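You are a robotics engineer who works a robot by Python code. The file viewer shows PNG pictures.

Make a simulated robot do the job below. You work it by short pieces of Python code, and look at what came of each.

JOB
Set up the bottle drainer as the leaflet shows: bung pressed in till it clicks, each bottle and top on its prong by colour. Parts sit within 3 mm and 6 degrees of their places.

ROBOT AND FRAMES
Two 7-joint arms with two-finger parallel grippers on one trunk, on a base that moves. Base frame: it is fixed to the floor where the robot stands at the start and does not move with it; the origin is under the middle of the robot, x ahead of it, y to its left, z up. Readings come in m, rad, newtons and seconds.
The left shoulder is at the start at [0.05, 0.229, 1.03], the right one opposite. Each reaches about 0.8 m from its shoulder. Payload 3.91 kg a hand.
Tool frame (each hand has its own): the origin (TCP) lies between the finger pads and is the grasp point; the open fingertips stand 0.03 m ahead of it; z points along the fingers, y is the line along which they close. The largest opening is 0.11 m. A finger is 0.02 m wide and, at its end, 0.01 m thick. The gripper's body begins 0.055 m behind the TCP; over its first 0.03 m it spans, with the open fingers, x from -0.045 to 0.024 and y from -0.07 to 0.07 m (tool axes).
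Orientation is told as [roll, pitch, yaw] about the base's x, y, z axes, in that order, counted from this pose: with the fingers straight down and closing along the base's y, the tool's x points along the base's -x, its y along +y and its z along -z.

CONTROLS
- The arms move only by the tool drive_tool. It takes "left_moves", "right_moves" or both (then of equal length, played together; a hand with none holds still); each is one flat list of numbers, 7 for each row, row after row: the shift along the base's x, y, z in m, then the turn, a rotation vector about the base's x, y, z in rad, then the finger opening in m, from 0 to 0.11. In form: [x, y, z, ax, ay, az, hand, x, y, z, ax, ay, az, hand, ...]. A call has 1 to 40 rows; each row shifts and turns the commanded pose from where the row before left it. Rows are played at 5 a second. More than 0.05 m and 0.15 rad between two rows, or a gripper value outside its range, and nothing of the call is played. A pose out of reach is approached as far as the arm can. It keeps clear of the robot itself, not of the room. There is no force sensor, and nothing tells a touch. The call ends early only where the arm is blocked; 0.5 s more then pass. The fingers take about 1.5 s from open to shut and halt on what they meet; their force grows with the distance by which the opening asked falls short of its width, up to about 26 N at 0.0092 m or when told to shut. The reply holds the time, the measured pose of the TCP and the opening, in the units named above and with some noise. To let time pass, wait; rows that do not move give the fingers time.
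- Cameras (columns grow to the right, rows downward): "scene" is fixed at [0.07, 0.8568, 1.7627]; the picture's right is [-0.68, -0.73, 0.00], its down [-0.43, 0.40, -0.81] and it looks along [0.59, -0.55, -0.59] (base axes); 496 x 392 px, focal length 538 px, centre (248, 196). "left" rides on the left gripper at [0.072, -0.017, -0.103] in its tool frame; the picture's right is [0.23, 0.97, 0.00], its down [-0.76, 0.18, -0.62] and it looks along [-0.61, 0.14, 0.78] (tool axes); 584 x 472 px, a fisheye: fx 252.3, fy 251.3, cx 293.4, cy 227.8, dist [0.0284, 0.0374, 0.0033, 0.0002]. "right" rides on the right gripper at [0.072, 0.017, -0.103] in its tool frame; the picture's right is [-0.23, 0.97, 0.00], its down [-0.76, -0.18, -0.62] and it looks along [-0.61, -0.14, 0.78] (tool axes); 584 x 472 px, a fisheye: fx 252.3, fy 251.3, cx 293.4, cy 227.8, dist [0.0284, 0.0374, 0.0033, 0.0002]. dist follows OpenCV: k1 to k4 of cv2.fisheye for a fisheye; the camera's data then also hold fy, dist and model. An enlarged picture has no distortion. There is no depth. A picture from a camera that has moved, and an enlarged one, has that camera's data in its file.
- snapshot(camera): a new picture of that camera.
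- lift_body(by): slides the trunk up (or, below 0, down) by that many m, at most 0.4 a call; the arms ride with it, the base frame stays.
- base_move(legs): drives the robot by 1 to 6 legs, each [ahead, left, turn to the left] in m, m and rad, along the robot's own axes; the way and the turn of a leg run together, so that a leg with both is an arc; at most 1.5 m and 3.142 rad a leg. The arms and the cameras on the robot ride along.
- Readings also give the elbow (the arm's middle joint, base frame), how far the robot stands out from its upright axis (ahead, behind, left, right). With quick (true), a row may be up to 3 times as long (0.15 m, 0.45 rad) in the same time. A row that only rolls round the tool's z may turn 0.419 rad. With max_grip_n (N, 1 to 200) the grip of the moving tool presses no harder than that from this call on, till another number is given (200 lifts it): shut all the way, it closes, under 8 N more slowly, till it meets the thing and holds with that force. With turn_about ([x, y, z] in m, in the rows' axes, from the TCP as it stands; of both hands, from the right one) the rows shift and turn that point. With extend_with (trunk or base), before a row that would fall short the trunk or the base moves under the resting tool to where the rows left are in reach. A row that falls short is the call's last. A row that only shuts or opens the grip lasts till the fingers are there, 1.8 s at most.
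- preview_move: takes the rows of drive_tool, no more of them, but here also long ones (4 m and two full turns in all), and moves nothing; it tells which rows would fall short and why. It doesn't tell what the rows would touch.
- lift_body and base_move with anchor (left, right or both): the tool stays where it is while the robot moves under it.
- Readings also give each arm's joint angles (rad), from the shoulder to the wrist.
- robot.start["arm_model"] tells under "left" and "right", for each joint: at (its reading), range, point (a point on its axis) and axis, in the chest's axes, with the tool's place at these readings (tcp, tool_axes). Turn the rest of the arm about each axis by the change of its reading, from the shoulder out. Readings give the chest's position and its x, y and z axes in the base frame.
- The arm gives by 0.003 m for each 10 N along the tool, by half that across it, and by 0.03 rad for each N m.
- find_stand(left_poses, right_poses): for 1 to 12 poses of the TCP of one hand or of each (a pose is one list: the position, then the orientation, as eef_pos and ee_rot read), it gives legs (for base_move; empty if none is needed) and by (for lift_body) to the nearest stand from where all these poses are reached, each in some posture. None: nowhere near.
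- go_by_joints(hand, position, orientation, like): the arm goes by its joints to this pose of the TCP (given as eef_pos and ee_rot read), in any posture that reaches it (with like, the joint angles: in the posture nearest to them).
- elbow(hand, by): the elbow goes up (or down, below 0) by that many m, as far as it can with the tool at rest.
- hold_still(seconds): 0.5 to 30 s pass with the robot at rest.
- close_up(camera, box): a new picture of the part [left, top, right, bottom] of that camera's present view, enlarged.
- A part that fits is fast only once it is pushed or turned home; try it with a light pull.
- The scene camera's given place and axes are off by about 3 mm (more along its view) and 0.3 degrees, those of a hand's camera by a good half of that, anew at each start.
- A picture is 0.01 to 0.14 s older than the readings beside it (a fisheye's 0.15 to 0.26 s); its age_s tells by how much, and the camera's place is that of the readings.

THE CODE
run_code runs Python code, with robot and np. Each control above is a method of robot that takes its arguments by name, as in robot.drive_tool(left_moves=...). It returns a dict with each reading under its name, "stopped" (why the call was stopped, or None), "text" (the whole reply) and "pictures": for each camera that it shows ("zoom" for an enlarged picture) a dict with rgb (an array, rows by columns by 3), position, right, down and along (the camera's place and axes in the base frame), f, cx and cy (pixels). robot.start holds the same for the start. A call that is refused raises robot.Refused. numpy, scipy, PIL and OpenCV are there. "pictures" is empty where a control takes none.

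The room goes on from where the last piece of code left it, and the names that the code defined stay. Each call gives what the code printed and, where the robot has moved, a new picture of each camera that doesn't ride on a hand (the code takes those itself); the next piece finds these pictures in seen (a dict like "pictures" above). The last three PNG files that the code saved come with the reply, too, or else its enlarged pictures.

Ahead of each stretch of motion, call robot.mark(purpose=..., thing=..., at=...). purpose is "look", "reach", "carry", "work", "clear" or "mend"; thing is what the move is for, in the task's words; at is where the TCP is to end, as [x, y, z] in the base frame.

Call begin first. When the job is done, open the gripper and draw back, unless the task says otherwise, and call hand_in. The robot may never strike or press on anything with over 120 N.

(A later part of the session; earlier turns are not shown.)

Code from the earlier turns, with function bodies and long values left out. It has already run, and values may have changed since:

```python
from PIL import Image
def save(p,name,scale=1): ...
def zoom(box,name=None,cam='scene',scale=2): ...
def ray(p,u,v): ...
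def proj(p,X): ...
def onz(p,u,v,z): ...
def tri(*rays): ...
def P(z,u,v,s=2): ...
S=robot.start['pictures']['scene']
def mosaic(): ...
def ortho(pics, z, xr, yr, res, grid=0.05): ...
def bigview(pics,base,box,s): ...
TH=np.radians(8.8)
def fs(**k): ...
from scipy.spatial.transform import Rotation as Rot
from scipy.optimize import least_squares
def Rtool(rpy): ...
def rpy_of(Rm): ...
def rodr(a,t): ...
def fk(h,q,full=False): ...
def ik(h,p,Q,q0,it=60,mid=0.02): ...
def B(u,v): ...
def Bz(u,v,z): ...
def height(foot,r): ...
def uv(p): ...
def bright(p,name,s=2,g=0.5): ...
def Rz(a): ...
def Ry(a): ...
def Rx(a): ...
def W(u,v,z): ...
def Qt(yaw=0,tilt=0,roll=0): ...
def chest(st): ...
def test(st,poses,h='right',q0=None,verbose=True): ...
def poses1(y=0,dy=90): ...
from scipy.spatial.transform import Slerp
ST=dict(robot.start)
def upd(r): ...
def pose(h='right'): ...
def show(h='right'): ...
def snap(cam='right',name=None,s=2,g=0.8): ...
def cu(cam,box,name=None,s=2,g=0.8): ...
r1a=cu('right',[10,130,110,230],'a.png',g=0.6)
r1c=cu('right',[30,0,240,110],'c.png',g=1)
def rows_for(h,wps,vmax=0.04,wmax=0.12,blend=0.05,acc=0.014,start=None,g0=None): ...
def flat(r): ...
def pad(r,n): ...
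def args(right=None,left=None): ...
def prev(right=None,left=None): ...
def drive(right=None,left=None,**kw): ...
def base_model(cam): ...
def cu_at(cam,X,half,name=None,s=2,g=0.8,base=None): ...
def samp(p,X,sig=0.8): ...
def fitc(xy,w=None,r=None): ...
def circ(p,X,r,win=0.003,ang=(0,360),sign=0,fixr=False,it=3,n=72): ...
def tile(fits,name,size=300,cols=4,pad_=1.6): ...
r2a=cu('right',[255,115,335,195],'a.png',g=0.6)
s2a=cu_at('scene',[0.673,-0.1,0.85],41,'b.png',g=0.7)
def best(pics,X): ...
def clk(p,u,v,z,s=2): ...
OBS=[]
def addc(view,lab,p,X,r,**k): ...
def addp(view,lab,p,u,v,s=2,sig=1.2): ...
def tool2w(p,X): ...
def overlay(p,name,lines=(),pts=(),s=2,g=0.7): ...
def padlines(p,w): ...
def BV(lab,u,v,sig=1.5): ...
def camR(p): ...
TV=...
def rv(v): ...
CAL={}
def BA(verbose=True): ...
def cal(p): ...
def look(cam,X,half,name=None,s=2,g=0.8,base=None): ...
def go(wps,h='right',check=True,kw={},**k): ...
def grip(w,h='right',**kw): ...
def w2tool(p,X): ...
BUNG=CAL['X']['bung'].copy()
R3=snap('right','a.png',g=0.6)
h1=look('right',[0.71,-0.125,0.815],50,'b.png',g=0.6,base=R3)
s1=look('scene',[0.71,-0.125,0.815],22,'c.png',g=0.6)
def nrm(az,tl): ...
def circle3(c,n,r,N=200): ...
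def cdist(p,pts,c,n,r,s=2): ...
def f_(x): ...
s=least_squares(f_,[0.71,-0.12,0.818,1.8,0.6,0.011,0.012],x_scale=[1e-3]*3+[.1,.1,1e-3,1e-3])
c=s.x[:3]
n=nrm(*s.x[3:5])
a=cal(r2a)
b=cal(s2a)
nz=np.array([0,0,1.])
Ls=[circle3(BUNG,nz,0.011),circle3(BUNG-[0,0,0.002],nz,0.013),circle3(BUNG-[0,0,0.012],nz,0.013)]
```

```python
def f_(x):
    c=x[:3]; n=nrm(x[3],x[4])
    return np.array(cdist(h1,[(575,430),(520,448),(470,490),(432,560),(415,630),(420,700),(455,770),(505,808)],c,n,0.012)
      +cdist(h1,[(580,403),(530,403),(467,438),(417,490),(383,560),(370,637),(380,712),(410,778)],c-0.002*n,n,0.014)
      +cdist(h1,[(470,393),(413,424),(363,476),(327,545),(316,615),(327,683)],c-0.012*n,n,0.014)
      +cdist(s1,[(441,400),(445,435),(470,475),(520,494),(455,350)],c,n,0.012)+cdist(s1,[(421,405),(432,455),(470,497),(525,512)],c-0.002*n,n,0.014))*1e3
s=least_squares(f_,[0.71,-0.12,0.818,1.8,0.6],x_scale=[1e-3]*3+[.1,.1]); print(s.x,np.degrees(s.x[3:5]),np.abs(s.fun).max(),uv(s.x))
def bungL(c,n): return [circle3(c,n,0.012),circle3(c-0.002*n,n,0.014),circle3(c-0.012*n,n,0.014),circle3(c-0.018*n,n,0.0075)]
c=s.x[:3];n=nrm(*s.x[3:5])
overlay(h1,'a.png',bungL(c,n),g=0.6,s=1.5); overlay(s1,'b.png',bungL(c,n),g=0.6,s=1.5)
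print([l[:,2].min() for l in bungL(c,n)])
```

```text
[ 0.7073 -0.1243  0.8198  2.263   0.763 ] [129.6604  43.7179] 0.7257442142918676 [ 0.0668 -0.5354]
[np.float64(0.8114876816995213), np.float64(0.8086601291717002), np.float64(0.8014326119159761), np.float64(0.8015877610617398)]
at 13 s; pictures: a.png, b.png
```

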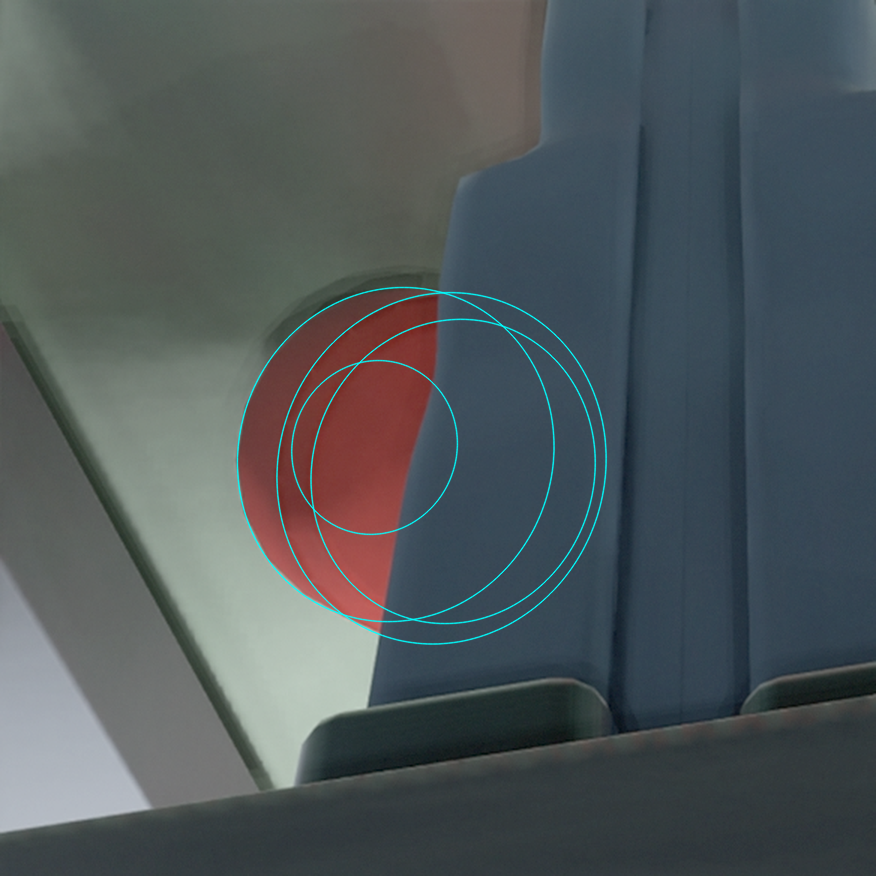

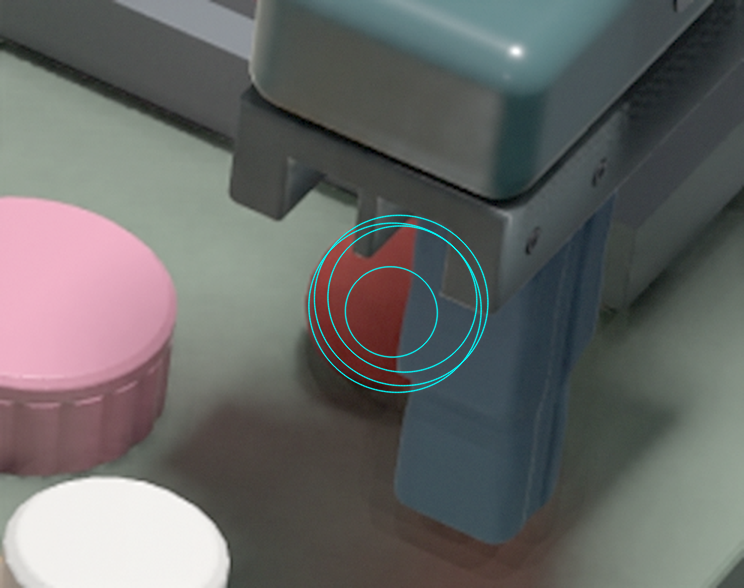

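```python
def Qaxis(n):
    az=np.degrees(np.arctan2(-n[1],-n[0])-TH); return Qt(az,np.degrees(np.arccos(n[2])))
cB,nB=c.copy(),n.copy()
robot.mark(purpose='mend',thing='bung',at=[float(x) for x in cB+0.017*nB])
p,Q=pose()
Qm=Slerp([0,1],Rot.from_matrix([Q,Qaxis(nB)]))(0.3).as_matrix()
go([dict(p=p+[0,0.003,0.03],Q=Qm,g=0.015),dict(p=cB+0.062*nB,Q=Qaxis(nB),g=0.04)],blend=0.02); show()
R4=snap('right','a.png',g=0.6)
h1=look('right',cB,45,base=R4); s1=look('scene',cB,25)
overlay(h1,'b.png',bungL(cB,nB),g=0.6,s=2); overlay(s1,'c.png',bungL(cB,nB),g=0.6,s=2);
```

```text
right t 16.1 p [ 0.6792 -0.0909  0.8632] uv [ 0.0441 -0.4981] rpy [ 0.008 -0.766 -0.885] w 0.0404 q [ 0.95  1.2  -2.09  2.32 -2.62  1.81 -0.  ] elb [ 0.095 -0.608  1.166] chest [0.2835, 0.0756, 1.2481]
at 16 s; pictures: scene, a.png, b.png, c.png
```

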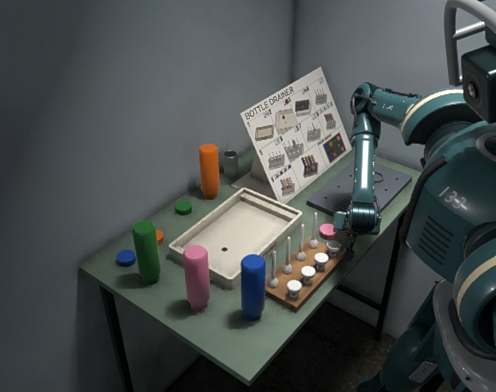

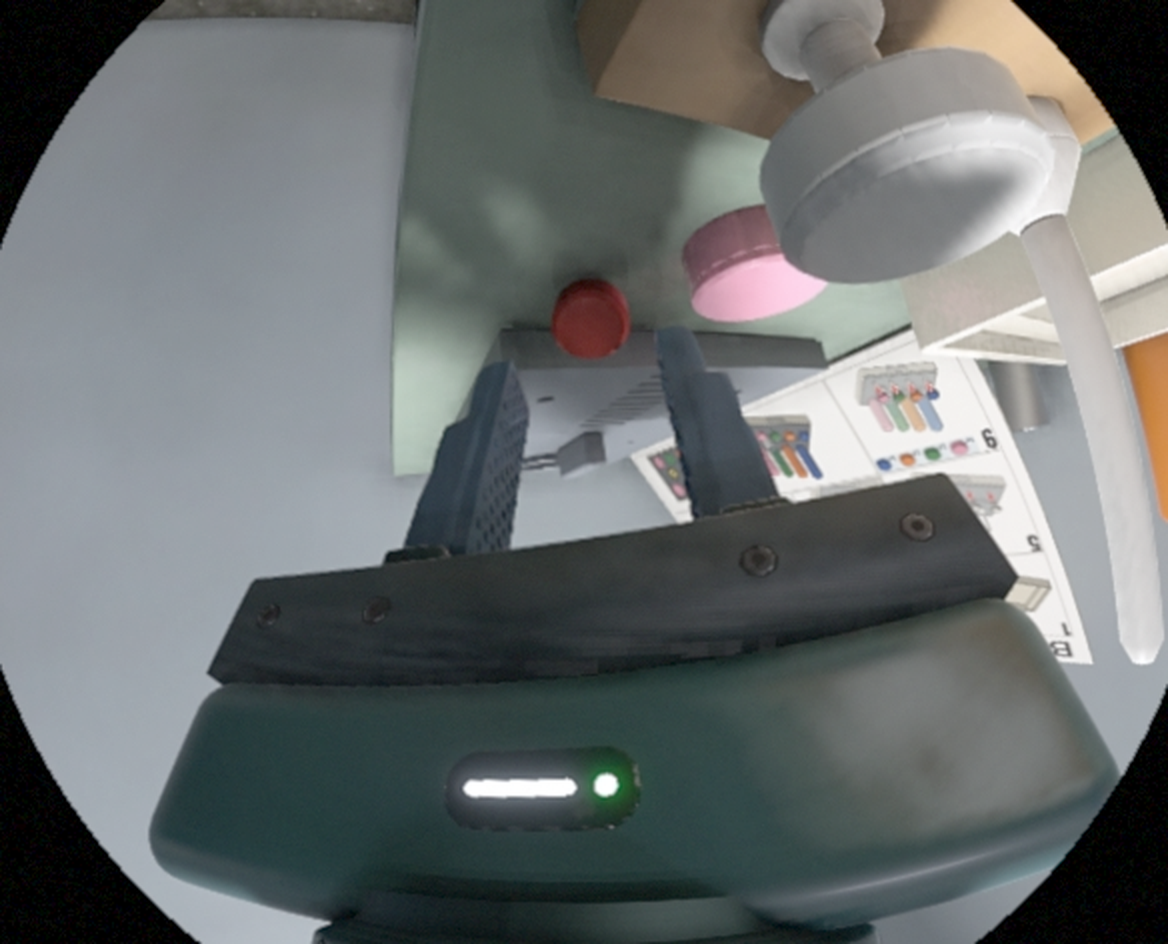

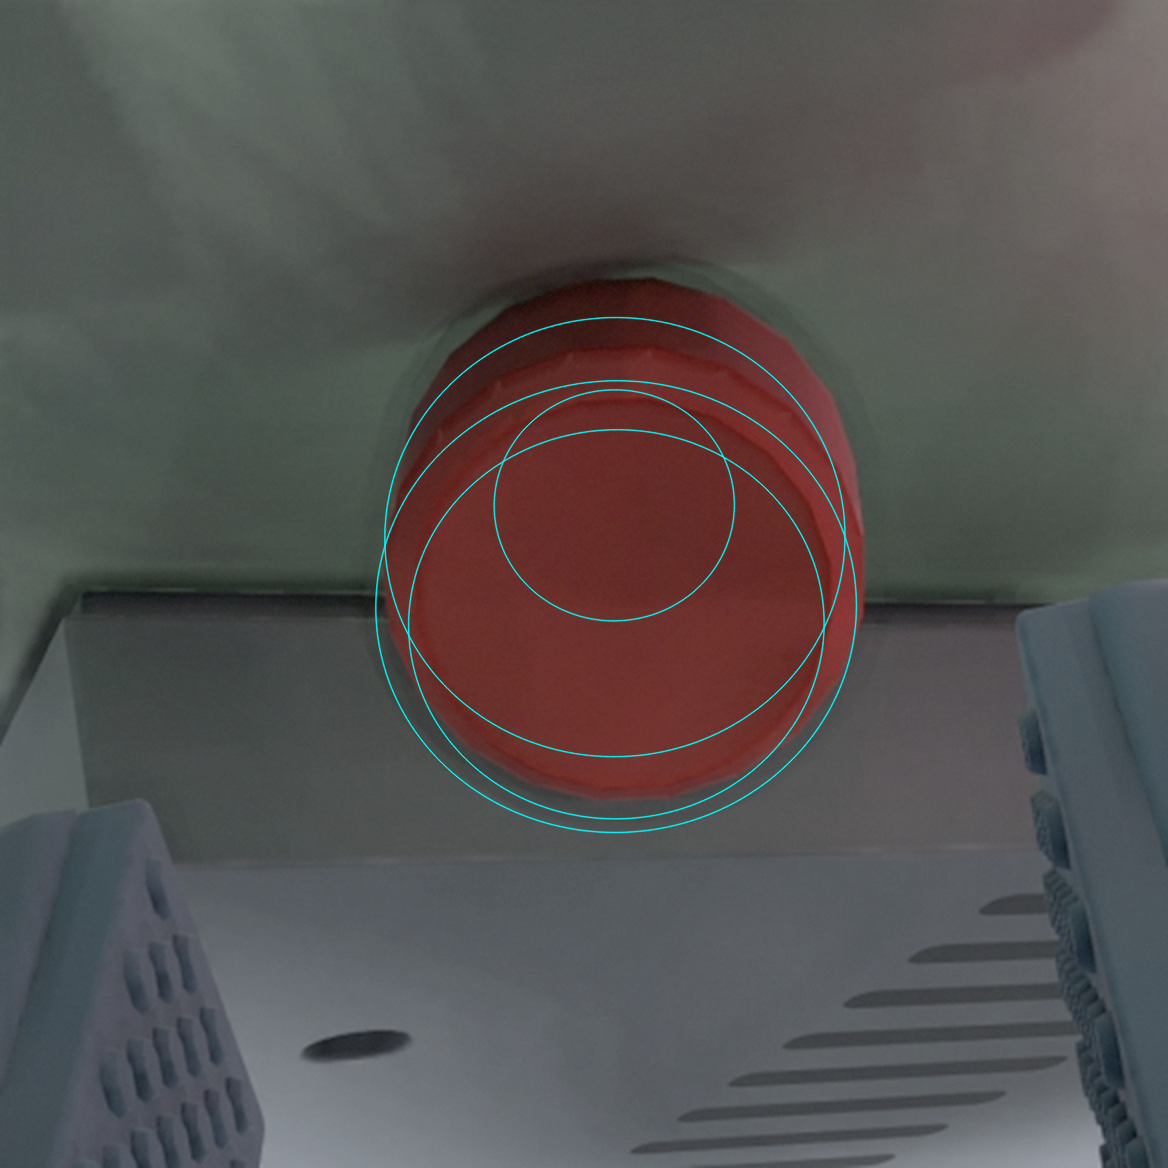

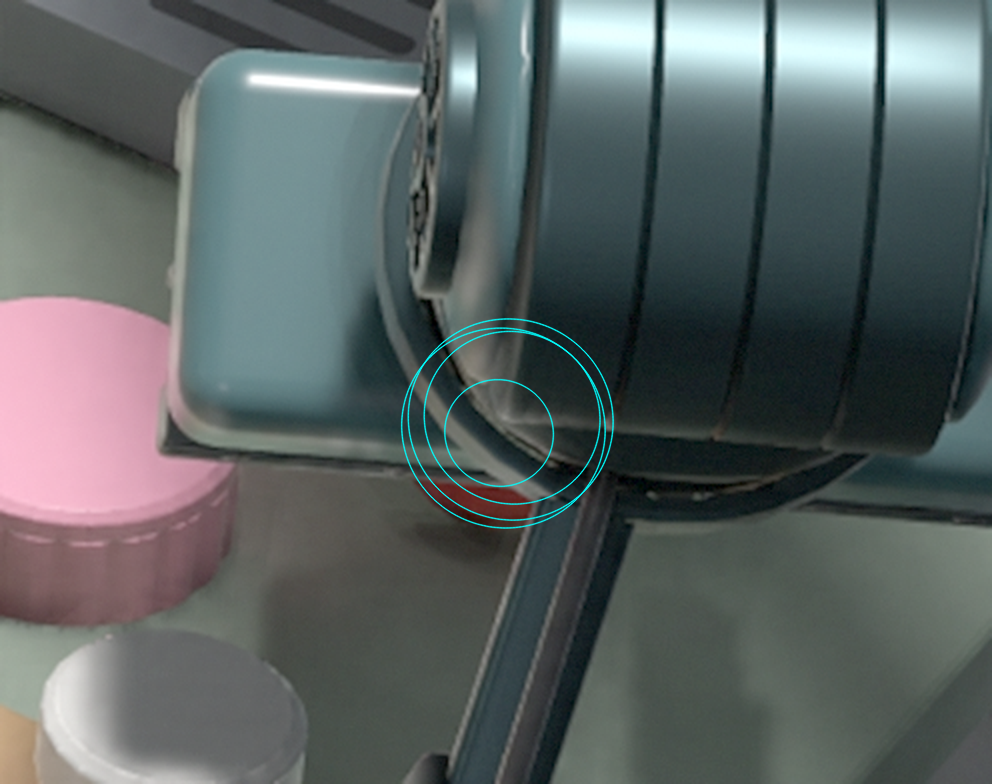

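```python
TV['V4']=(R4['tcp'],R4); hr=h1['_raw']
addp('V4','dcFL',hr,66,618,sig=1.5); fits=[]
addc('V4','d4',hr,clk(hr,357,1046,0.821),0.0047,sign=1,win=0.002)
r4w=cu('right',[270,10,340,80],'a.png',s=1.5,g=0.6)
r4l=cu('right',[440,150,584,350],'b.png',s=1.5,g=0.7)
r4d=cu('right',[390,150,440,200],'c.png',s=1.5,g=0.7)
cp=cal(R4)['position']; print('cam',uv(cp),cp[2],'end',uv(cp-0.045*nB),(cp-0.045*nB)[2])
```

```text
cam [-0.0046 -0.3849] 0.8867438481515248 end [ 0.0113 -0.4116] 0.8542200205007668
at 16 s; pictures: a.png, b.png, c.png
```

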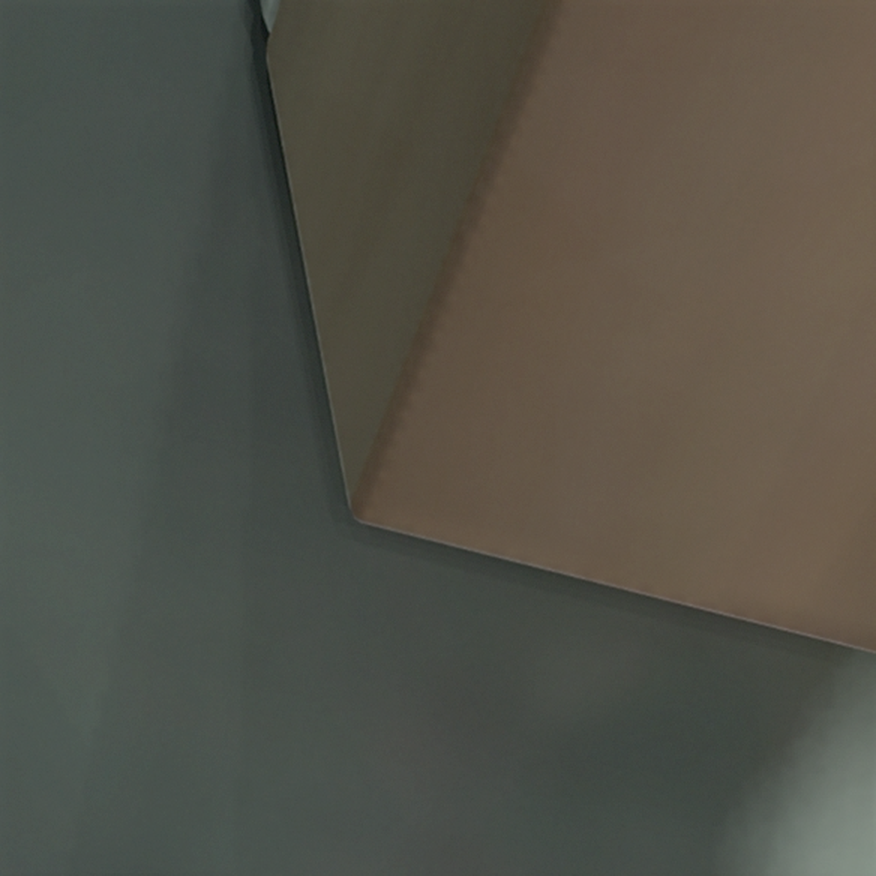

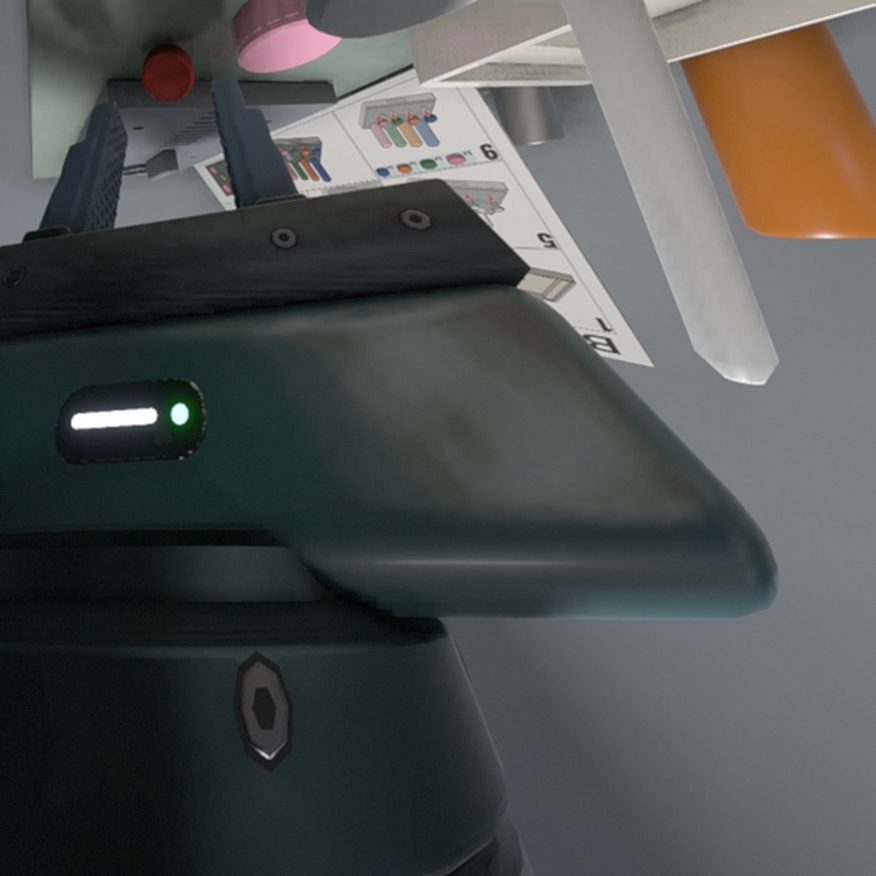

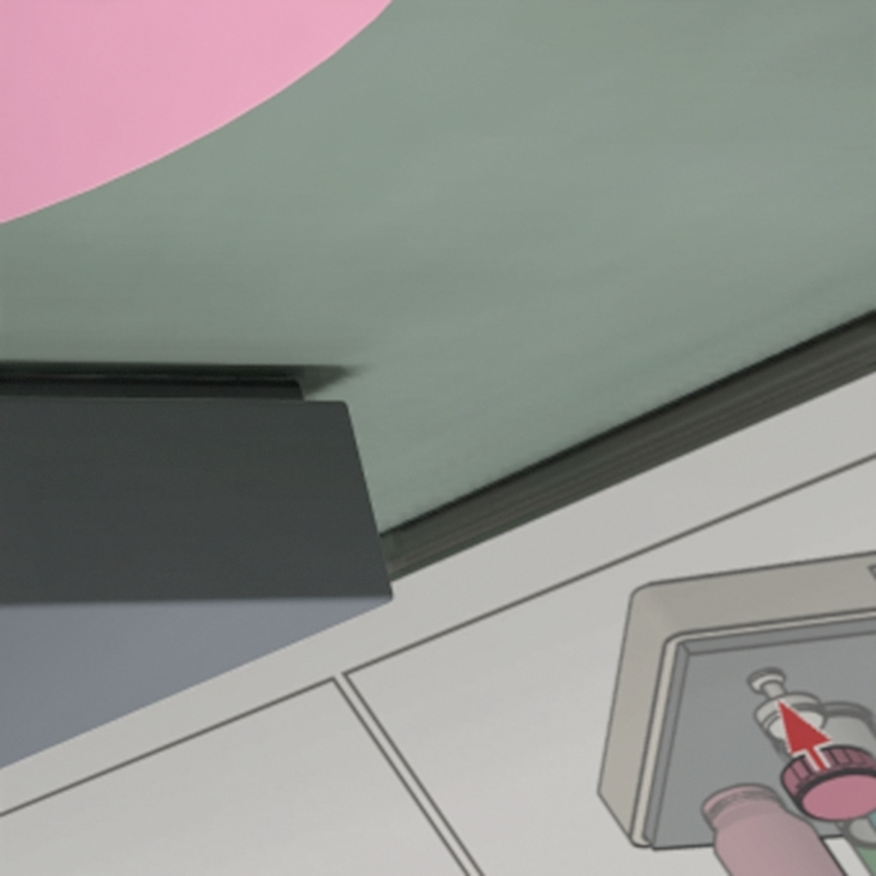

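```python
OBS=[o for o in OBS if not (o[0]=='V4' and o[1]=='dcFL') and o[1]!='dbFL']
addp('V4','wFR',r4w,355,520,s=1.5,sig=4); addp('V4','dcBL',r4d,392,599,s=1.5,sig=2); addp('V1','dcBL',r1c,551,821); addp('V4','l3',r4l,745,382,s=1.5,sig=3)
addp('V4','leafTL',r4l,653,365,s=1.5,sig=1.5); addp('V1','leafTL',r1a,391,854); BV('leafTL',685,235,3)
BA(False); print({k:(CAL['X'][k],uv(CAL['X'][k])) for k in ('leafTL','dcBL','dcFL','th','d4')})
h1=cal(hr)
pts_top=[(600,398),(690,404),(770,450),(815,520),(831,590),(800,700),(700,775),(600,785),(510,755),(445,690),(422,610),(445,510),(510,430)]
def bungfit(p,c,n,fixz=None,r0=0.014,arcs=None):
    # edge search round the three circles, then a pose fit
    x=np.r_[c,np.arctan2(n[1],n[0]),np.arccos(np.clip(n[2],-1,1))]
    return x
def f_(x):
    c=x[:3]; n=nrm(x[3],x[4])
    return np.array(cdist(h1,pts_top,c,n,0.012)
      +cdist(h1,[(440,430),(500,381),(572,352),(653,349),(728,371),(792,413),(838,472),(863,540),(864,615),(385,580),(398,505),(680,798),(600,799)],c-0.002*n,n,0.014)
      +cdist(h1,[(450,358),(510,308),(577,282),(655,279),(725,298),(790,342),(830,396)],c-0.012*n,n,0.014)
      +[2*(circle3(c-0.012*n,n,0.014)[:,2].min()-0.8025),(x[4]-np.radians(43))*0.01])*1e3
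s=least_squares(f_,np.r_[cB,2.26,0.76],x_scale=[1e-3]*3+[.1,.1]); print(s.x,np.degrees(s.x[3:5]),np.abs(s.fun).max(),uv(s.x))
c=s.x[:3];n=nrm(*s.x[3:5]); overlay(h1,'a.png',bungL(c,n),g=0.6,s=1.5); print(w2tool(h1,c),h1['tcp'][1].T@n)
```

```text
scene d [ 0.0935  4.9483  2.9454 -1.3134 -1.4484 -0.3547] sd [1.7406 1.6434 2.1257 1.1364 1.8429 1.3553]
hand d [-0.1455 -1.4967  3.2599 -1.7941 -1.8616 -2.4487] sd [0.3131 0.2407 0.5967 1.1692 1.2169 1.3108] he [ 0.0719  0.0156 -0.1011]
finger [0.177  0.0331 0.144 ] rms 0.5102373543204967
big [] fing [ 0.4  0.8 -0.2  0.4  0.3  0.2 -0.1 -0.3  1.  -0.2 -0.4 -0.8 -0.7 -0.9]
{'leafTL': (array([ 1.0692, -0.0468,  1.0634]), array([ 0.4363, -0.5142])), 'dcBL': (array([ 0.8779, -0.1354,  0.8216]), array([ 0.2337, -0.5725])), 'dcFL': (array([ 0.6916, -0.1649,  0.8198]), array([ 0.0451, -0.5731])), 'th': (array([0.8937, 0.1735, 0.8074]), array([ 0.2966, -0.2696])), 'd4': (array([ 0.7294, -0.205 ,  0.8198]), array([ 0.0763, -0.6186]))}
[ 0.7051 -0.1198  0.8203  2.2825  0.7012] [130.7772  40.177 ] 0.7745595129726723 [ 0.0653 -0.5306]
[0.002  0.0011 0.0576] [-0.0648 -0.0093 -0.9979]
at 16 s; pictures: a.png
```

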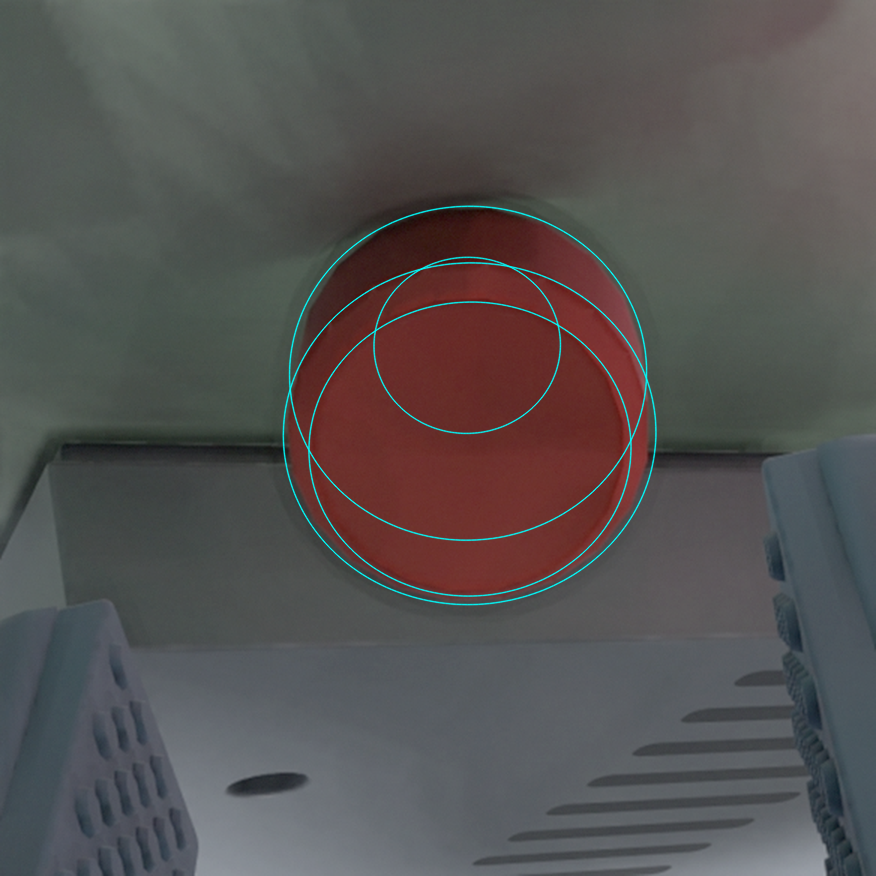

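```python
print(CAL['X']['bung'],CAL['X']['pcap'],CAL['X']['s3'],CAL['X']['tFL'])
for zt,wz in [(0.8008,2),(0.8008,0.0)]:
    def f_(x):
        c=x[:3]; n=nrm(x[3],x[4])
        return np.array(cdist(h1,pts_top,c,n,0.012)
          +cdist(h1,[(440,430),(500,381),(572,352),(653,349),(728,371),(792,413),(838,472),(863,540),(864,615),(385,580),(398,505),(680,798),(600,799)],c-0.002*n,n,0.014)
          +cdist(h1,[(450,358),(510,308),(577,282),(655,279),(725,298),(790,342),(830,396)],c-0.012*n,n,0.014)
          +[wz*(circle3(c-0.012*n,n,0.014)[:,2].min()-zt),(x[4]-np.radians(43))*0.003])*1e3
    s=least_squares(f_,np.r_[cB,2.26,0.76],x_scale=[1e-3]*3+[.1,.1]); c=s.x[:3];n=nrm(*s.x[3:5])
    print(s.x,np.degrees(s.x[3:5]),np.abs(s.fun).max(),[l[:,2].min() for l in bungL(c,n)],w2tool(h1,c),h1['tcp'][1].T@n)
    if wz: cB,nB=c.copy(),n.copy(); overlay(h1,'a.png',bungL(c,n),g=0.6,s=1.5)
```

```text
[ 0.6738 -0.0998  0.819 ] [ 0.7501 -0.0806  0.8191] [ 0.6729 -0.0037  0.8586] [0.7809 0.2504 0.8378]
[ 0.7067 -0.122   0.8189  2.2941  0.7232] [131.4406  41.435 ] 0.44098973009060705 [np.float64(0.810987249667872), np.float64(0.8081642967789404), np.float64(0.8006672223418828), np.float64(0.8004704761845881)] [0.0009 0.0008 0.0605] [-0.0431 -0.0174 -0.9989]
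[ 0.7076 -0.1232  0.8182  2.299   0.7381] [131.7222  42.2889] 0.4329784443967526 [np.float64(0.8100998800275655), np.float64(0.8072746420144686), np.float64(0.7998770220871291), np.float64(0.7998120207205195)] [0.0004 0.0007 0.0621] [-0.0283 -0.0211 -0.9994]
at 16 s; pictures: a.png
```

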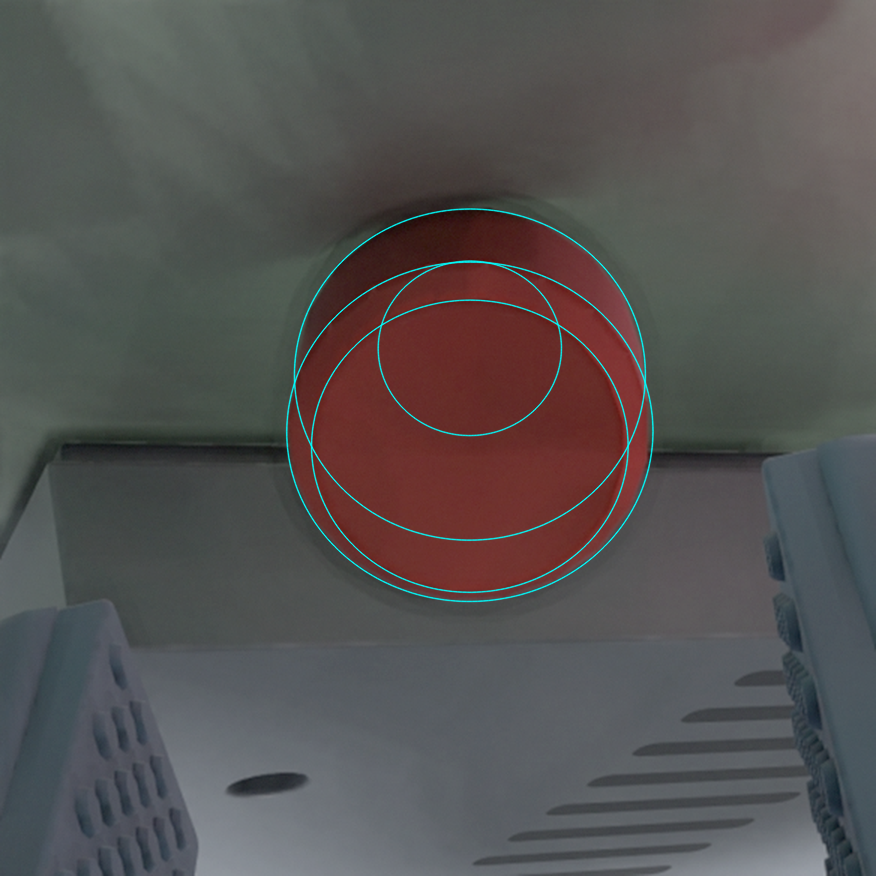

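```python
cB=np.array([0.707,-0.1224,0.8187]); nB=nrm(np.radians(131.3),np.radians(42))
go([dict(p=cB+0.0175*nB,Q=Qaxis(nB),g=0.037,v=0.012)]); show()
h1=look('right',cB,45); overlay(h1,'a.png',bungL(cB,nB)+padlines(h1,ST['right_gripper_width']),g=0.6,s=2); print(w2tool(h1,cB),h1['tcp'][1].T@nB)
```

```text
right t 17.3 p [ 0.7006 -0.1133  0.8324] uv [ 0.0618 -0.5235] rpy [-0.008 -0.732 -0.846] w 0.0373 q [ 0.92  1.26 -2.12  2.21 -2.71  1.64 -0.09] elb [ 0.087 -0.623  1.176] chest [0.2834, 0.0754, 1.2481]
[ 0.001  -0.0011  0.0172] [ 0.0009 -0.0049 -1.    ]
at 17 s; pictures: scene, a.png
```

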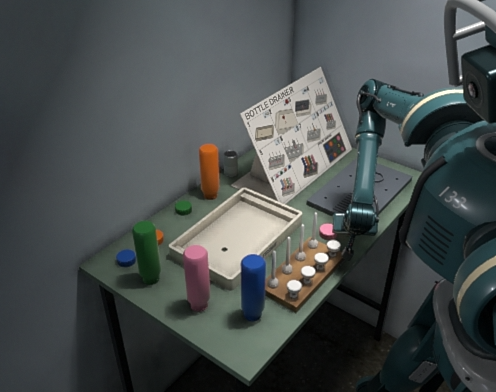

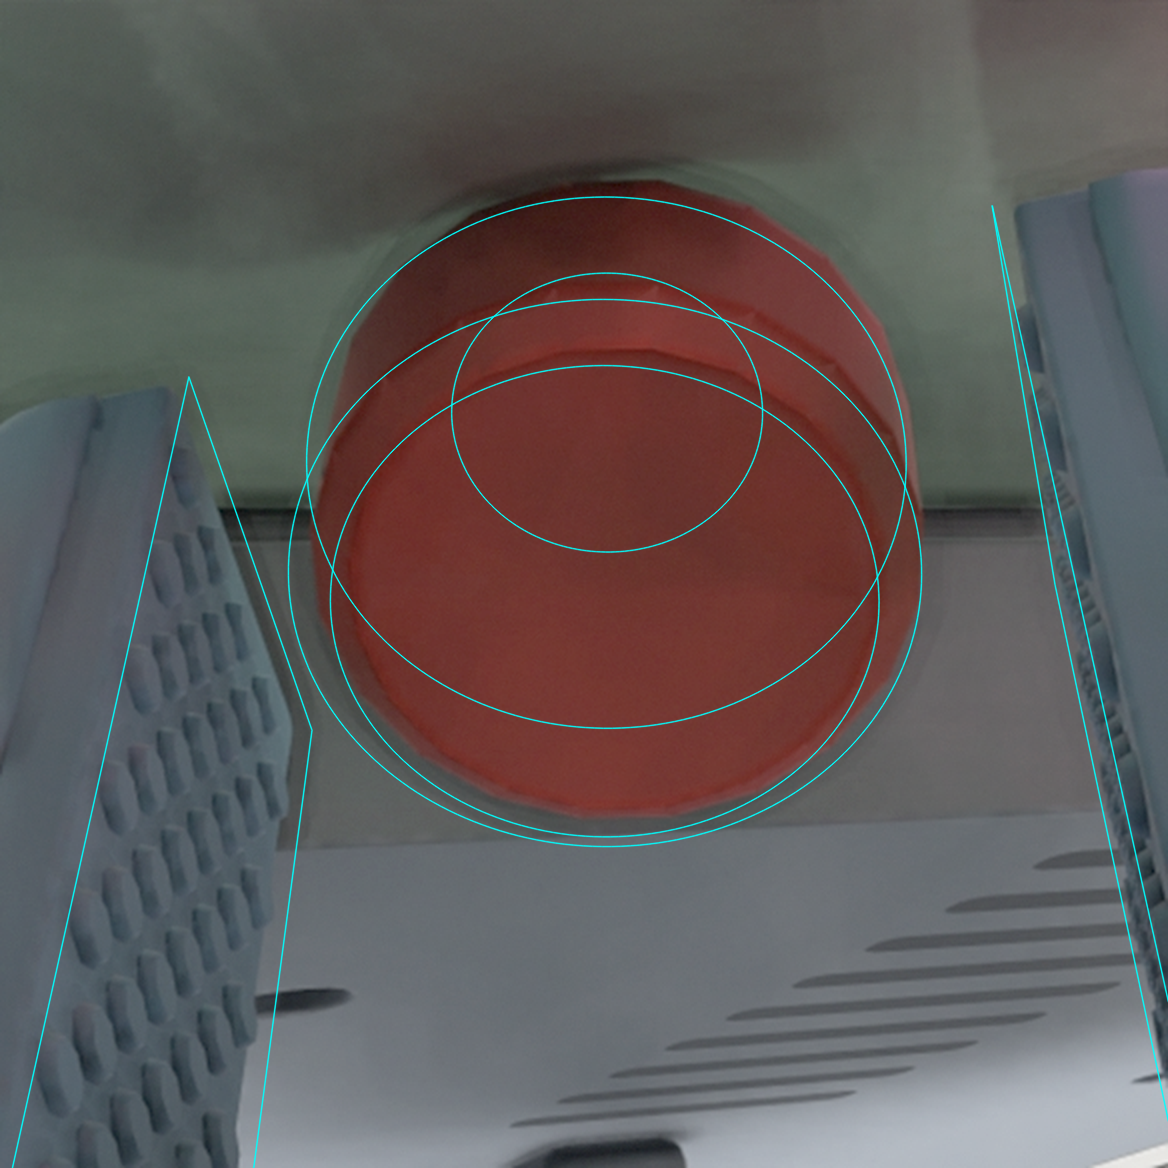

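```python
def polyfit_(p,up,lo,c0,n0,r=None,hh=None,fixz=False):
    def pts(x):
        c=x[:3]; n=nrm(x[3],x[4]) if not fixz else np.array([0,0,1.]); a=p['position']-c; a-=n*(a@n); a/=np.linalg.norm(a); b=np.cross(n,a)
        R_=x[6] if r is None else r; H_=x[7] if hh is None else hh
        g=lambda ks,d:np.array([c-d*n+R_*(np.cos(x[5]+k*np.pi/10)*a+np.sin(x[5]+k*np.pi/10)*b) for k in ks])
        return np.vstack([g(list(up),0.002),g(list(lo),H_)])
    px=(np.array(list(up.values())+list(lo.values()))+0.5)/2
    def f(x):
        e=list((proj(p,pts(x))-px).ravel())+[1e-3*x[3],1e-3*x[4],1e-2*x[6],1e-2*x[7]]
        if fixz: e.append((x[2]-c0[2])*1e5)
        return e
    s=least_squares(f,np.r_[c0,np.arctan2(n0[1],n0[0]),np.arccos(n0[2]),0,0.014,0.012],x_scale=[1e-3]*3+[.1,.1,.1,1e-3,1e-3]); print(s.x,'rms',np.sqrt(np.mean(s.fun**2))); return s.x
a=cal(r2a)
for sg in (1,-1):
    polyfit_(a,{sg*k:v for k,v in zip(range(-3,6),[(365,440),(415,388),(490,350),(567,339),(643,352),(708,390),(758,450),(790,515),(796,595)])},{sg*k:v for k,v in zip(range(-2,4),[(420,322),(490,289),(568,278),(640,293),(705,330),(755,385)])},CAL['X']['bung'],nz,fixz=True)
for sg in (1,-1):
    x=polyfit_(h1,{sg*k:v for k,v in zip(range(-4,5),[(336,455),(392,378),(468,322),(555,291),(657,289),(751,314),(832,361),(893,434),(922,521)])},{sg*k:v for k,v in zip(range(-4,4),[(350,340),(403,268),(478,213),(565,184),(662,181),(753,207),(830,257),(883,326)])},cB,nB,r=0.014,hh=0.012)
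    n=nrm(x[3],x[4]); print(w2tool(h1,x[:3]),h1['tcp'][1].T@n,[l[:,2].min() for l in bungL(x[:3],n)])
print(proj(h1,CAL['X']['d4'])*2, tool2w(h1,[[0.01,0,0.03]]))
```

```text
[ 0.6579 -0.0938  0.819   0.     -0.     -0.6517 -0.0107  0.0246] rms 32.85144631579259
[ 0.6741 -0.1002  0.819  -0.      0.     -0.0308  0.014   0.0129] rms 0.9810087200276849
[ 1.2115 -0.8338  0.4638 -4.224  -1.1618 -3.0349  0.      0.    ] rms 63.00844543680286
[-0.4067 -0.0885  0.8614] [-0.9293 -0.2123  0.3021] [np.float64(0.45283646760292645), np.float64(0.4502062730143306), np.float64(0.44622941189371873), np.float64(0.44980646790589046)]
[ 0.7105 -0.1261  0.816   2.3288  0.701  -0.0889  0.      0.    ] rms 1.3402845001657429
[-0.001  -0.0009  0.0226] [-0.0314 -0.0289 -0.9991] [np.float64(0.8082475390816339), np.float64(0.8054292495733056), np.float64(0.7977870814268716), np.float64(0.7973938121458961)]
[ 266.2491 1029.2285] [[ 0.709  -0.1231  0.8031]]
at 17 s; pictures: none, as the robot has not moved
```

```python
h2=look('right',cB,45); print(h2['_raw']['position'],h1['_raw']['position'],h2['age_s'],h1['age_s'],np.abs(h2['rgb'].astype(int)-h1['rgb']).mean())
r=upd(robot.hold_still(seconds=0.5)); show()
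h3=look('right',cB,45); print(h3['_raw']['position'],h3['age_s'],np.abs(h3['rgb'].astype(int)-h1['rgb']).mean(),h3['cx'],h1['cx'],h3['cy'],h1['cy'])
overlay(h3,'a.png',bungL(cB,nB)+padlines(h3,ST['right_gripper_width'])+[circle3(CAL['X']['d4'],nz,0.0047)],g=0.6,s=2);
```

```text
[ 0.6332 -0.0104  0.8604] [ 0.6332 -0.0104  0.8604] 0.183 0.183 2.585578321448677
right t 17.8 p [ 0.7002 -0.1129  0.8326] uv [ 0.0615 -0.5231] rpy [-0.006 -0.73  -0.843] w 0.0373 q [ 0.92  1.26 -2.12  2.21 -2.71  1.64 -0.09] elb [ 0.087 -0.623  1.176] chest [0.2834, 0.0755, 1.2481]
[ 0.6329 -0.01    0.8607] 0.195 8.785529844561205 307.5 307.5 500.2 500.2
at 18 s; pictures: scene, a.png
```

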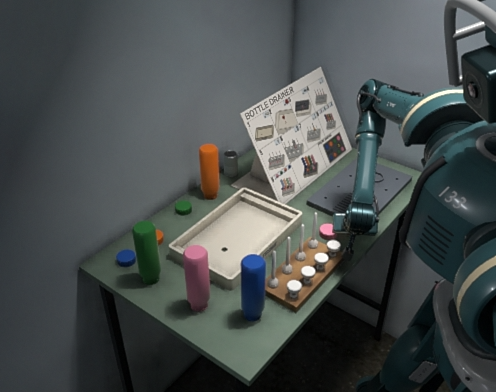

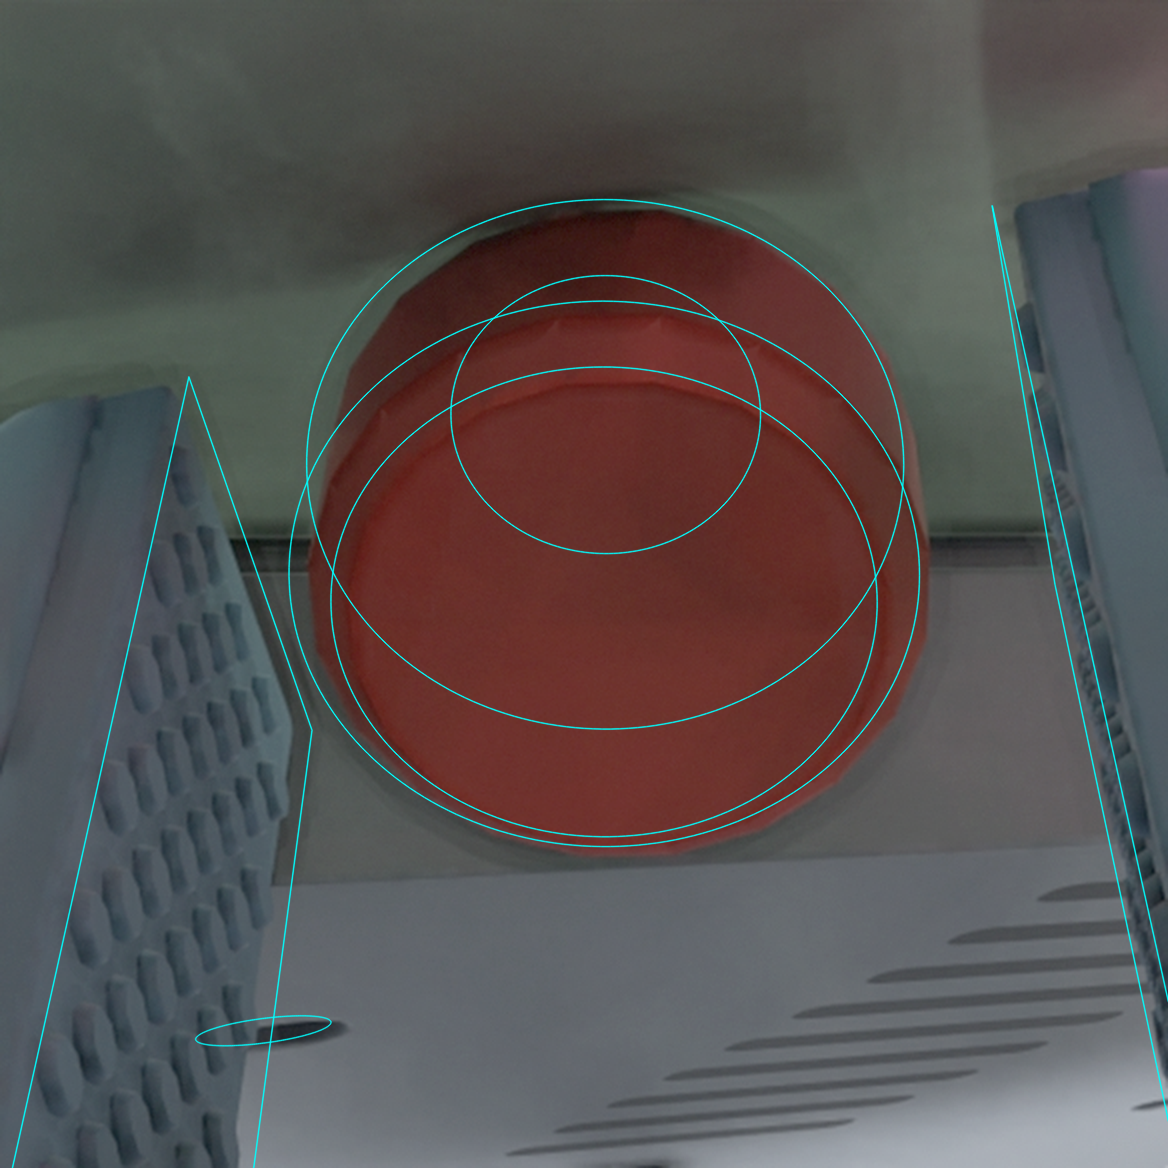

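```python
R5=snap('right'); TV['V5']=(R5['tcp'],R5)
r5={k:cu_at('right',CAL['X'][k],30,base=R5) for k in ('dcBL','leafTL','l3','wFR','d4')}
ims=[overlay(cal(r5[k]),None,pts=[CAL['X'][k]],s=1,g=0.6) for k in r5]
Image.fromarray(np.vstack([np.hstack(ims[:3]),np.hstack(ims[3:]+[ims[0]*0])])).save('b.png')
def settle(rows,n=3): return pad(rows,len(rows)+n)
drive(right=settle(np.array([[0,0,0,0,0,0,0.0]]),2),max_grip_n=6); show()
h4=look('right',cB,45); overlay(h4,'a.png',bungL(cB,nB)+padlines(h4,ST['right_gripper_width']),g=0.6,s=2);
```

```text
right t 19.3 p [ 0.7002 -0.1128  0.8327] uv [ 0.0615 -0.523 ] rpy [-0.006 -0.73  -0.843] w 0.0274 q [ 0.92  1.26 -2.12  2.21 -2.71  1.64 -0.09] elb [ 0.087 -0.623  1.176] chest [0.2834, 0.0755, 1.2481]
at 19 s; pictures: scene, b.png, a.png
```

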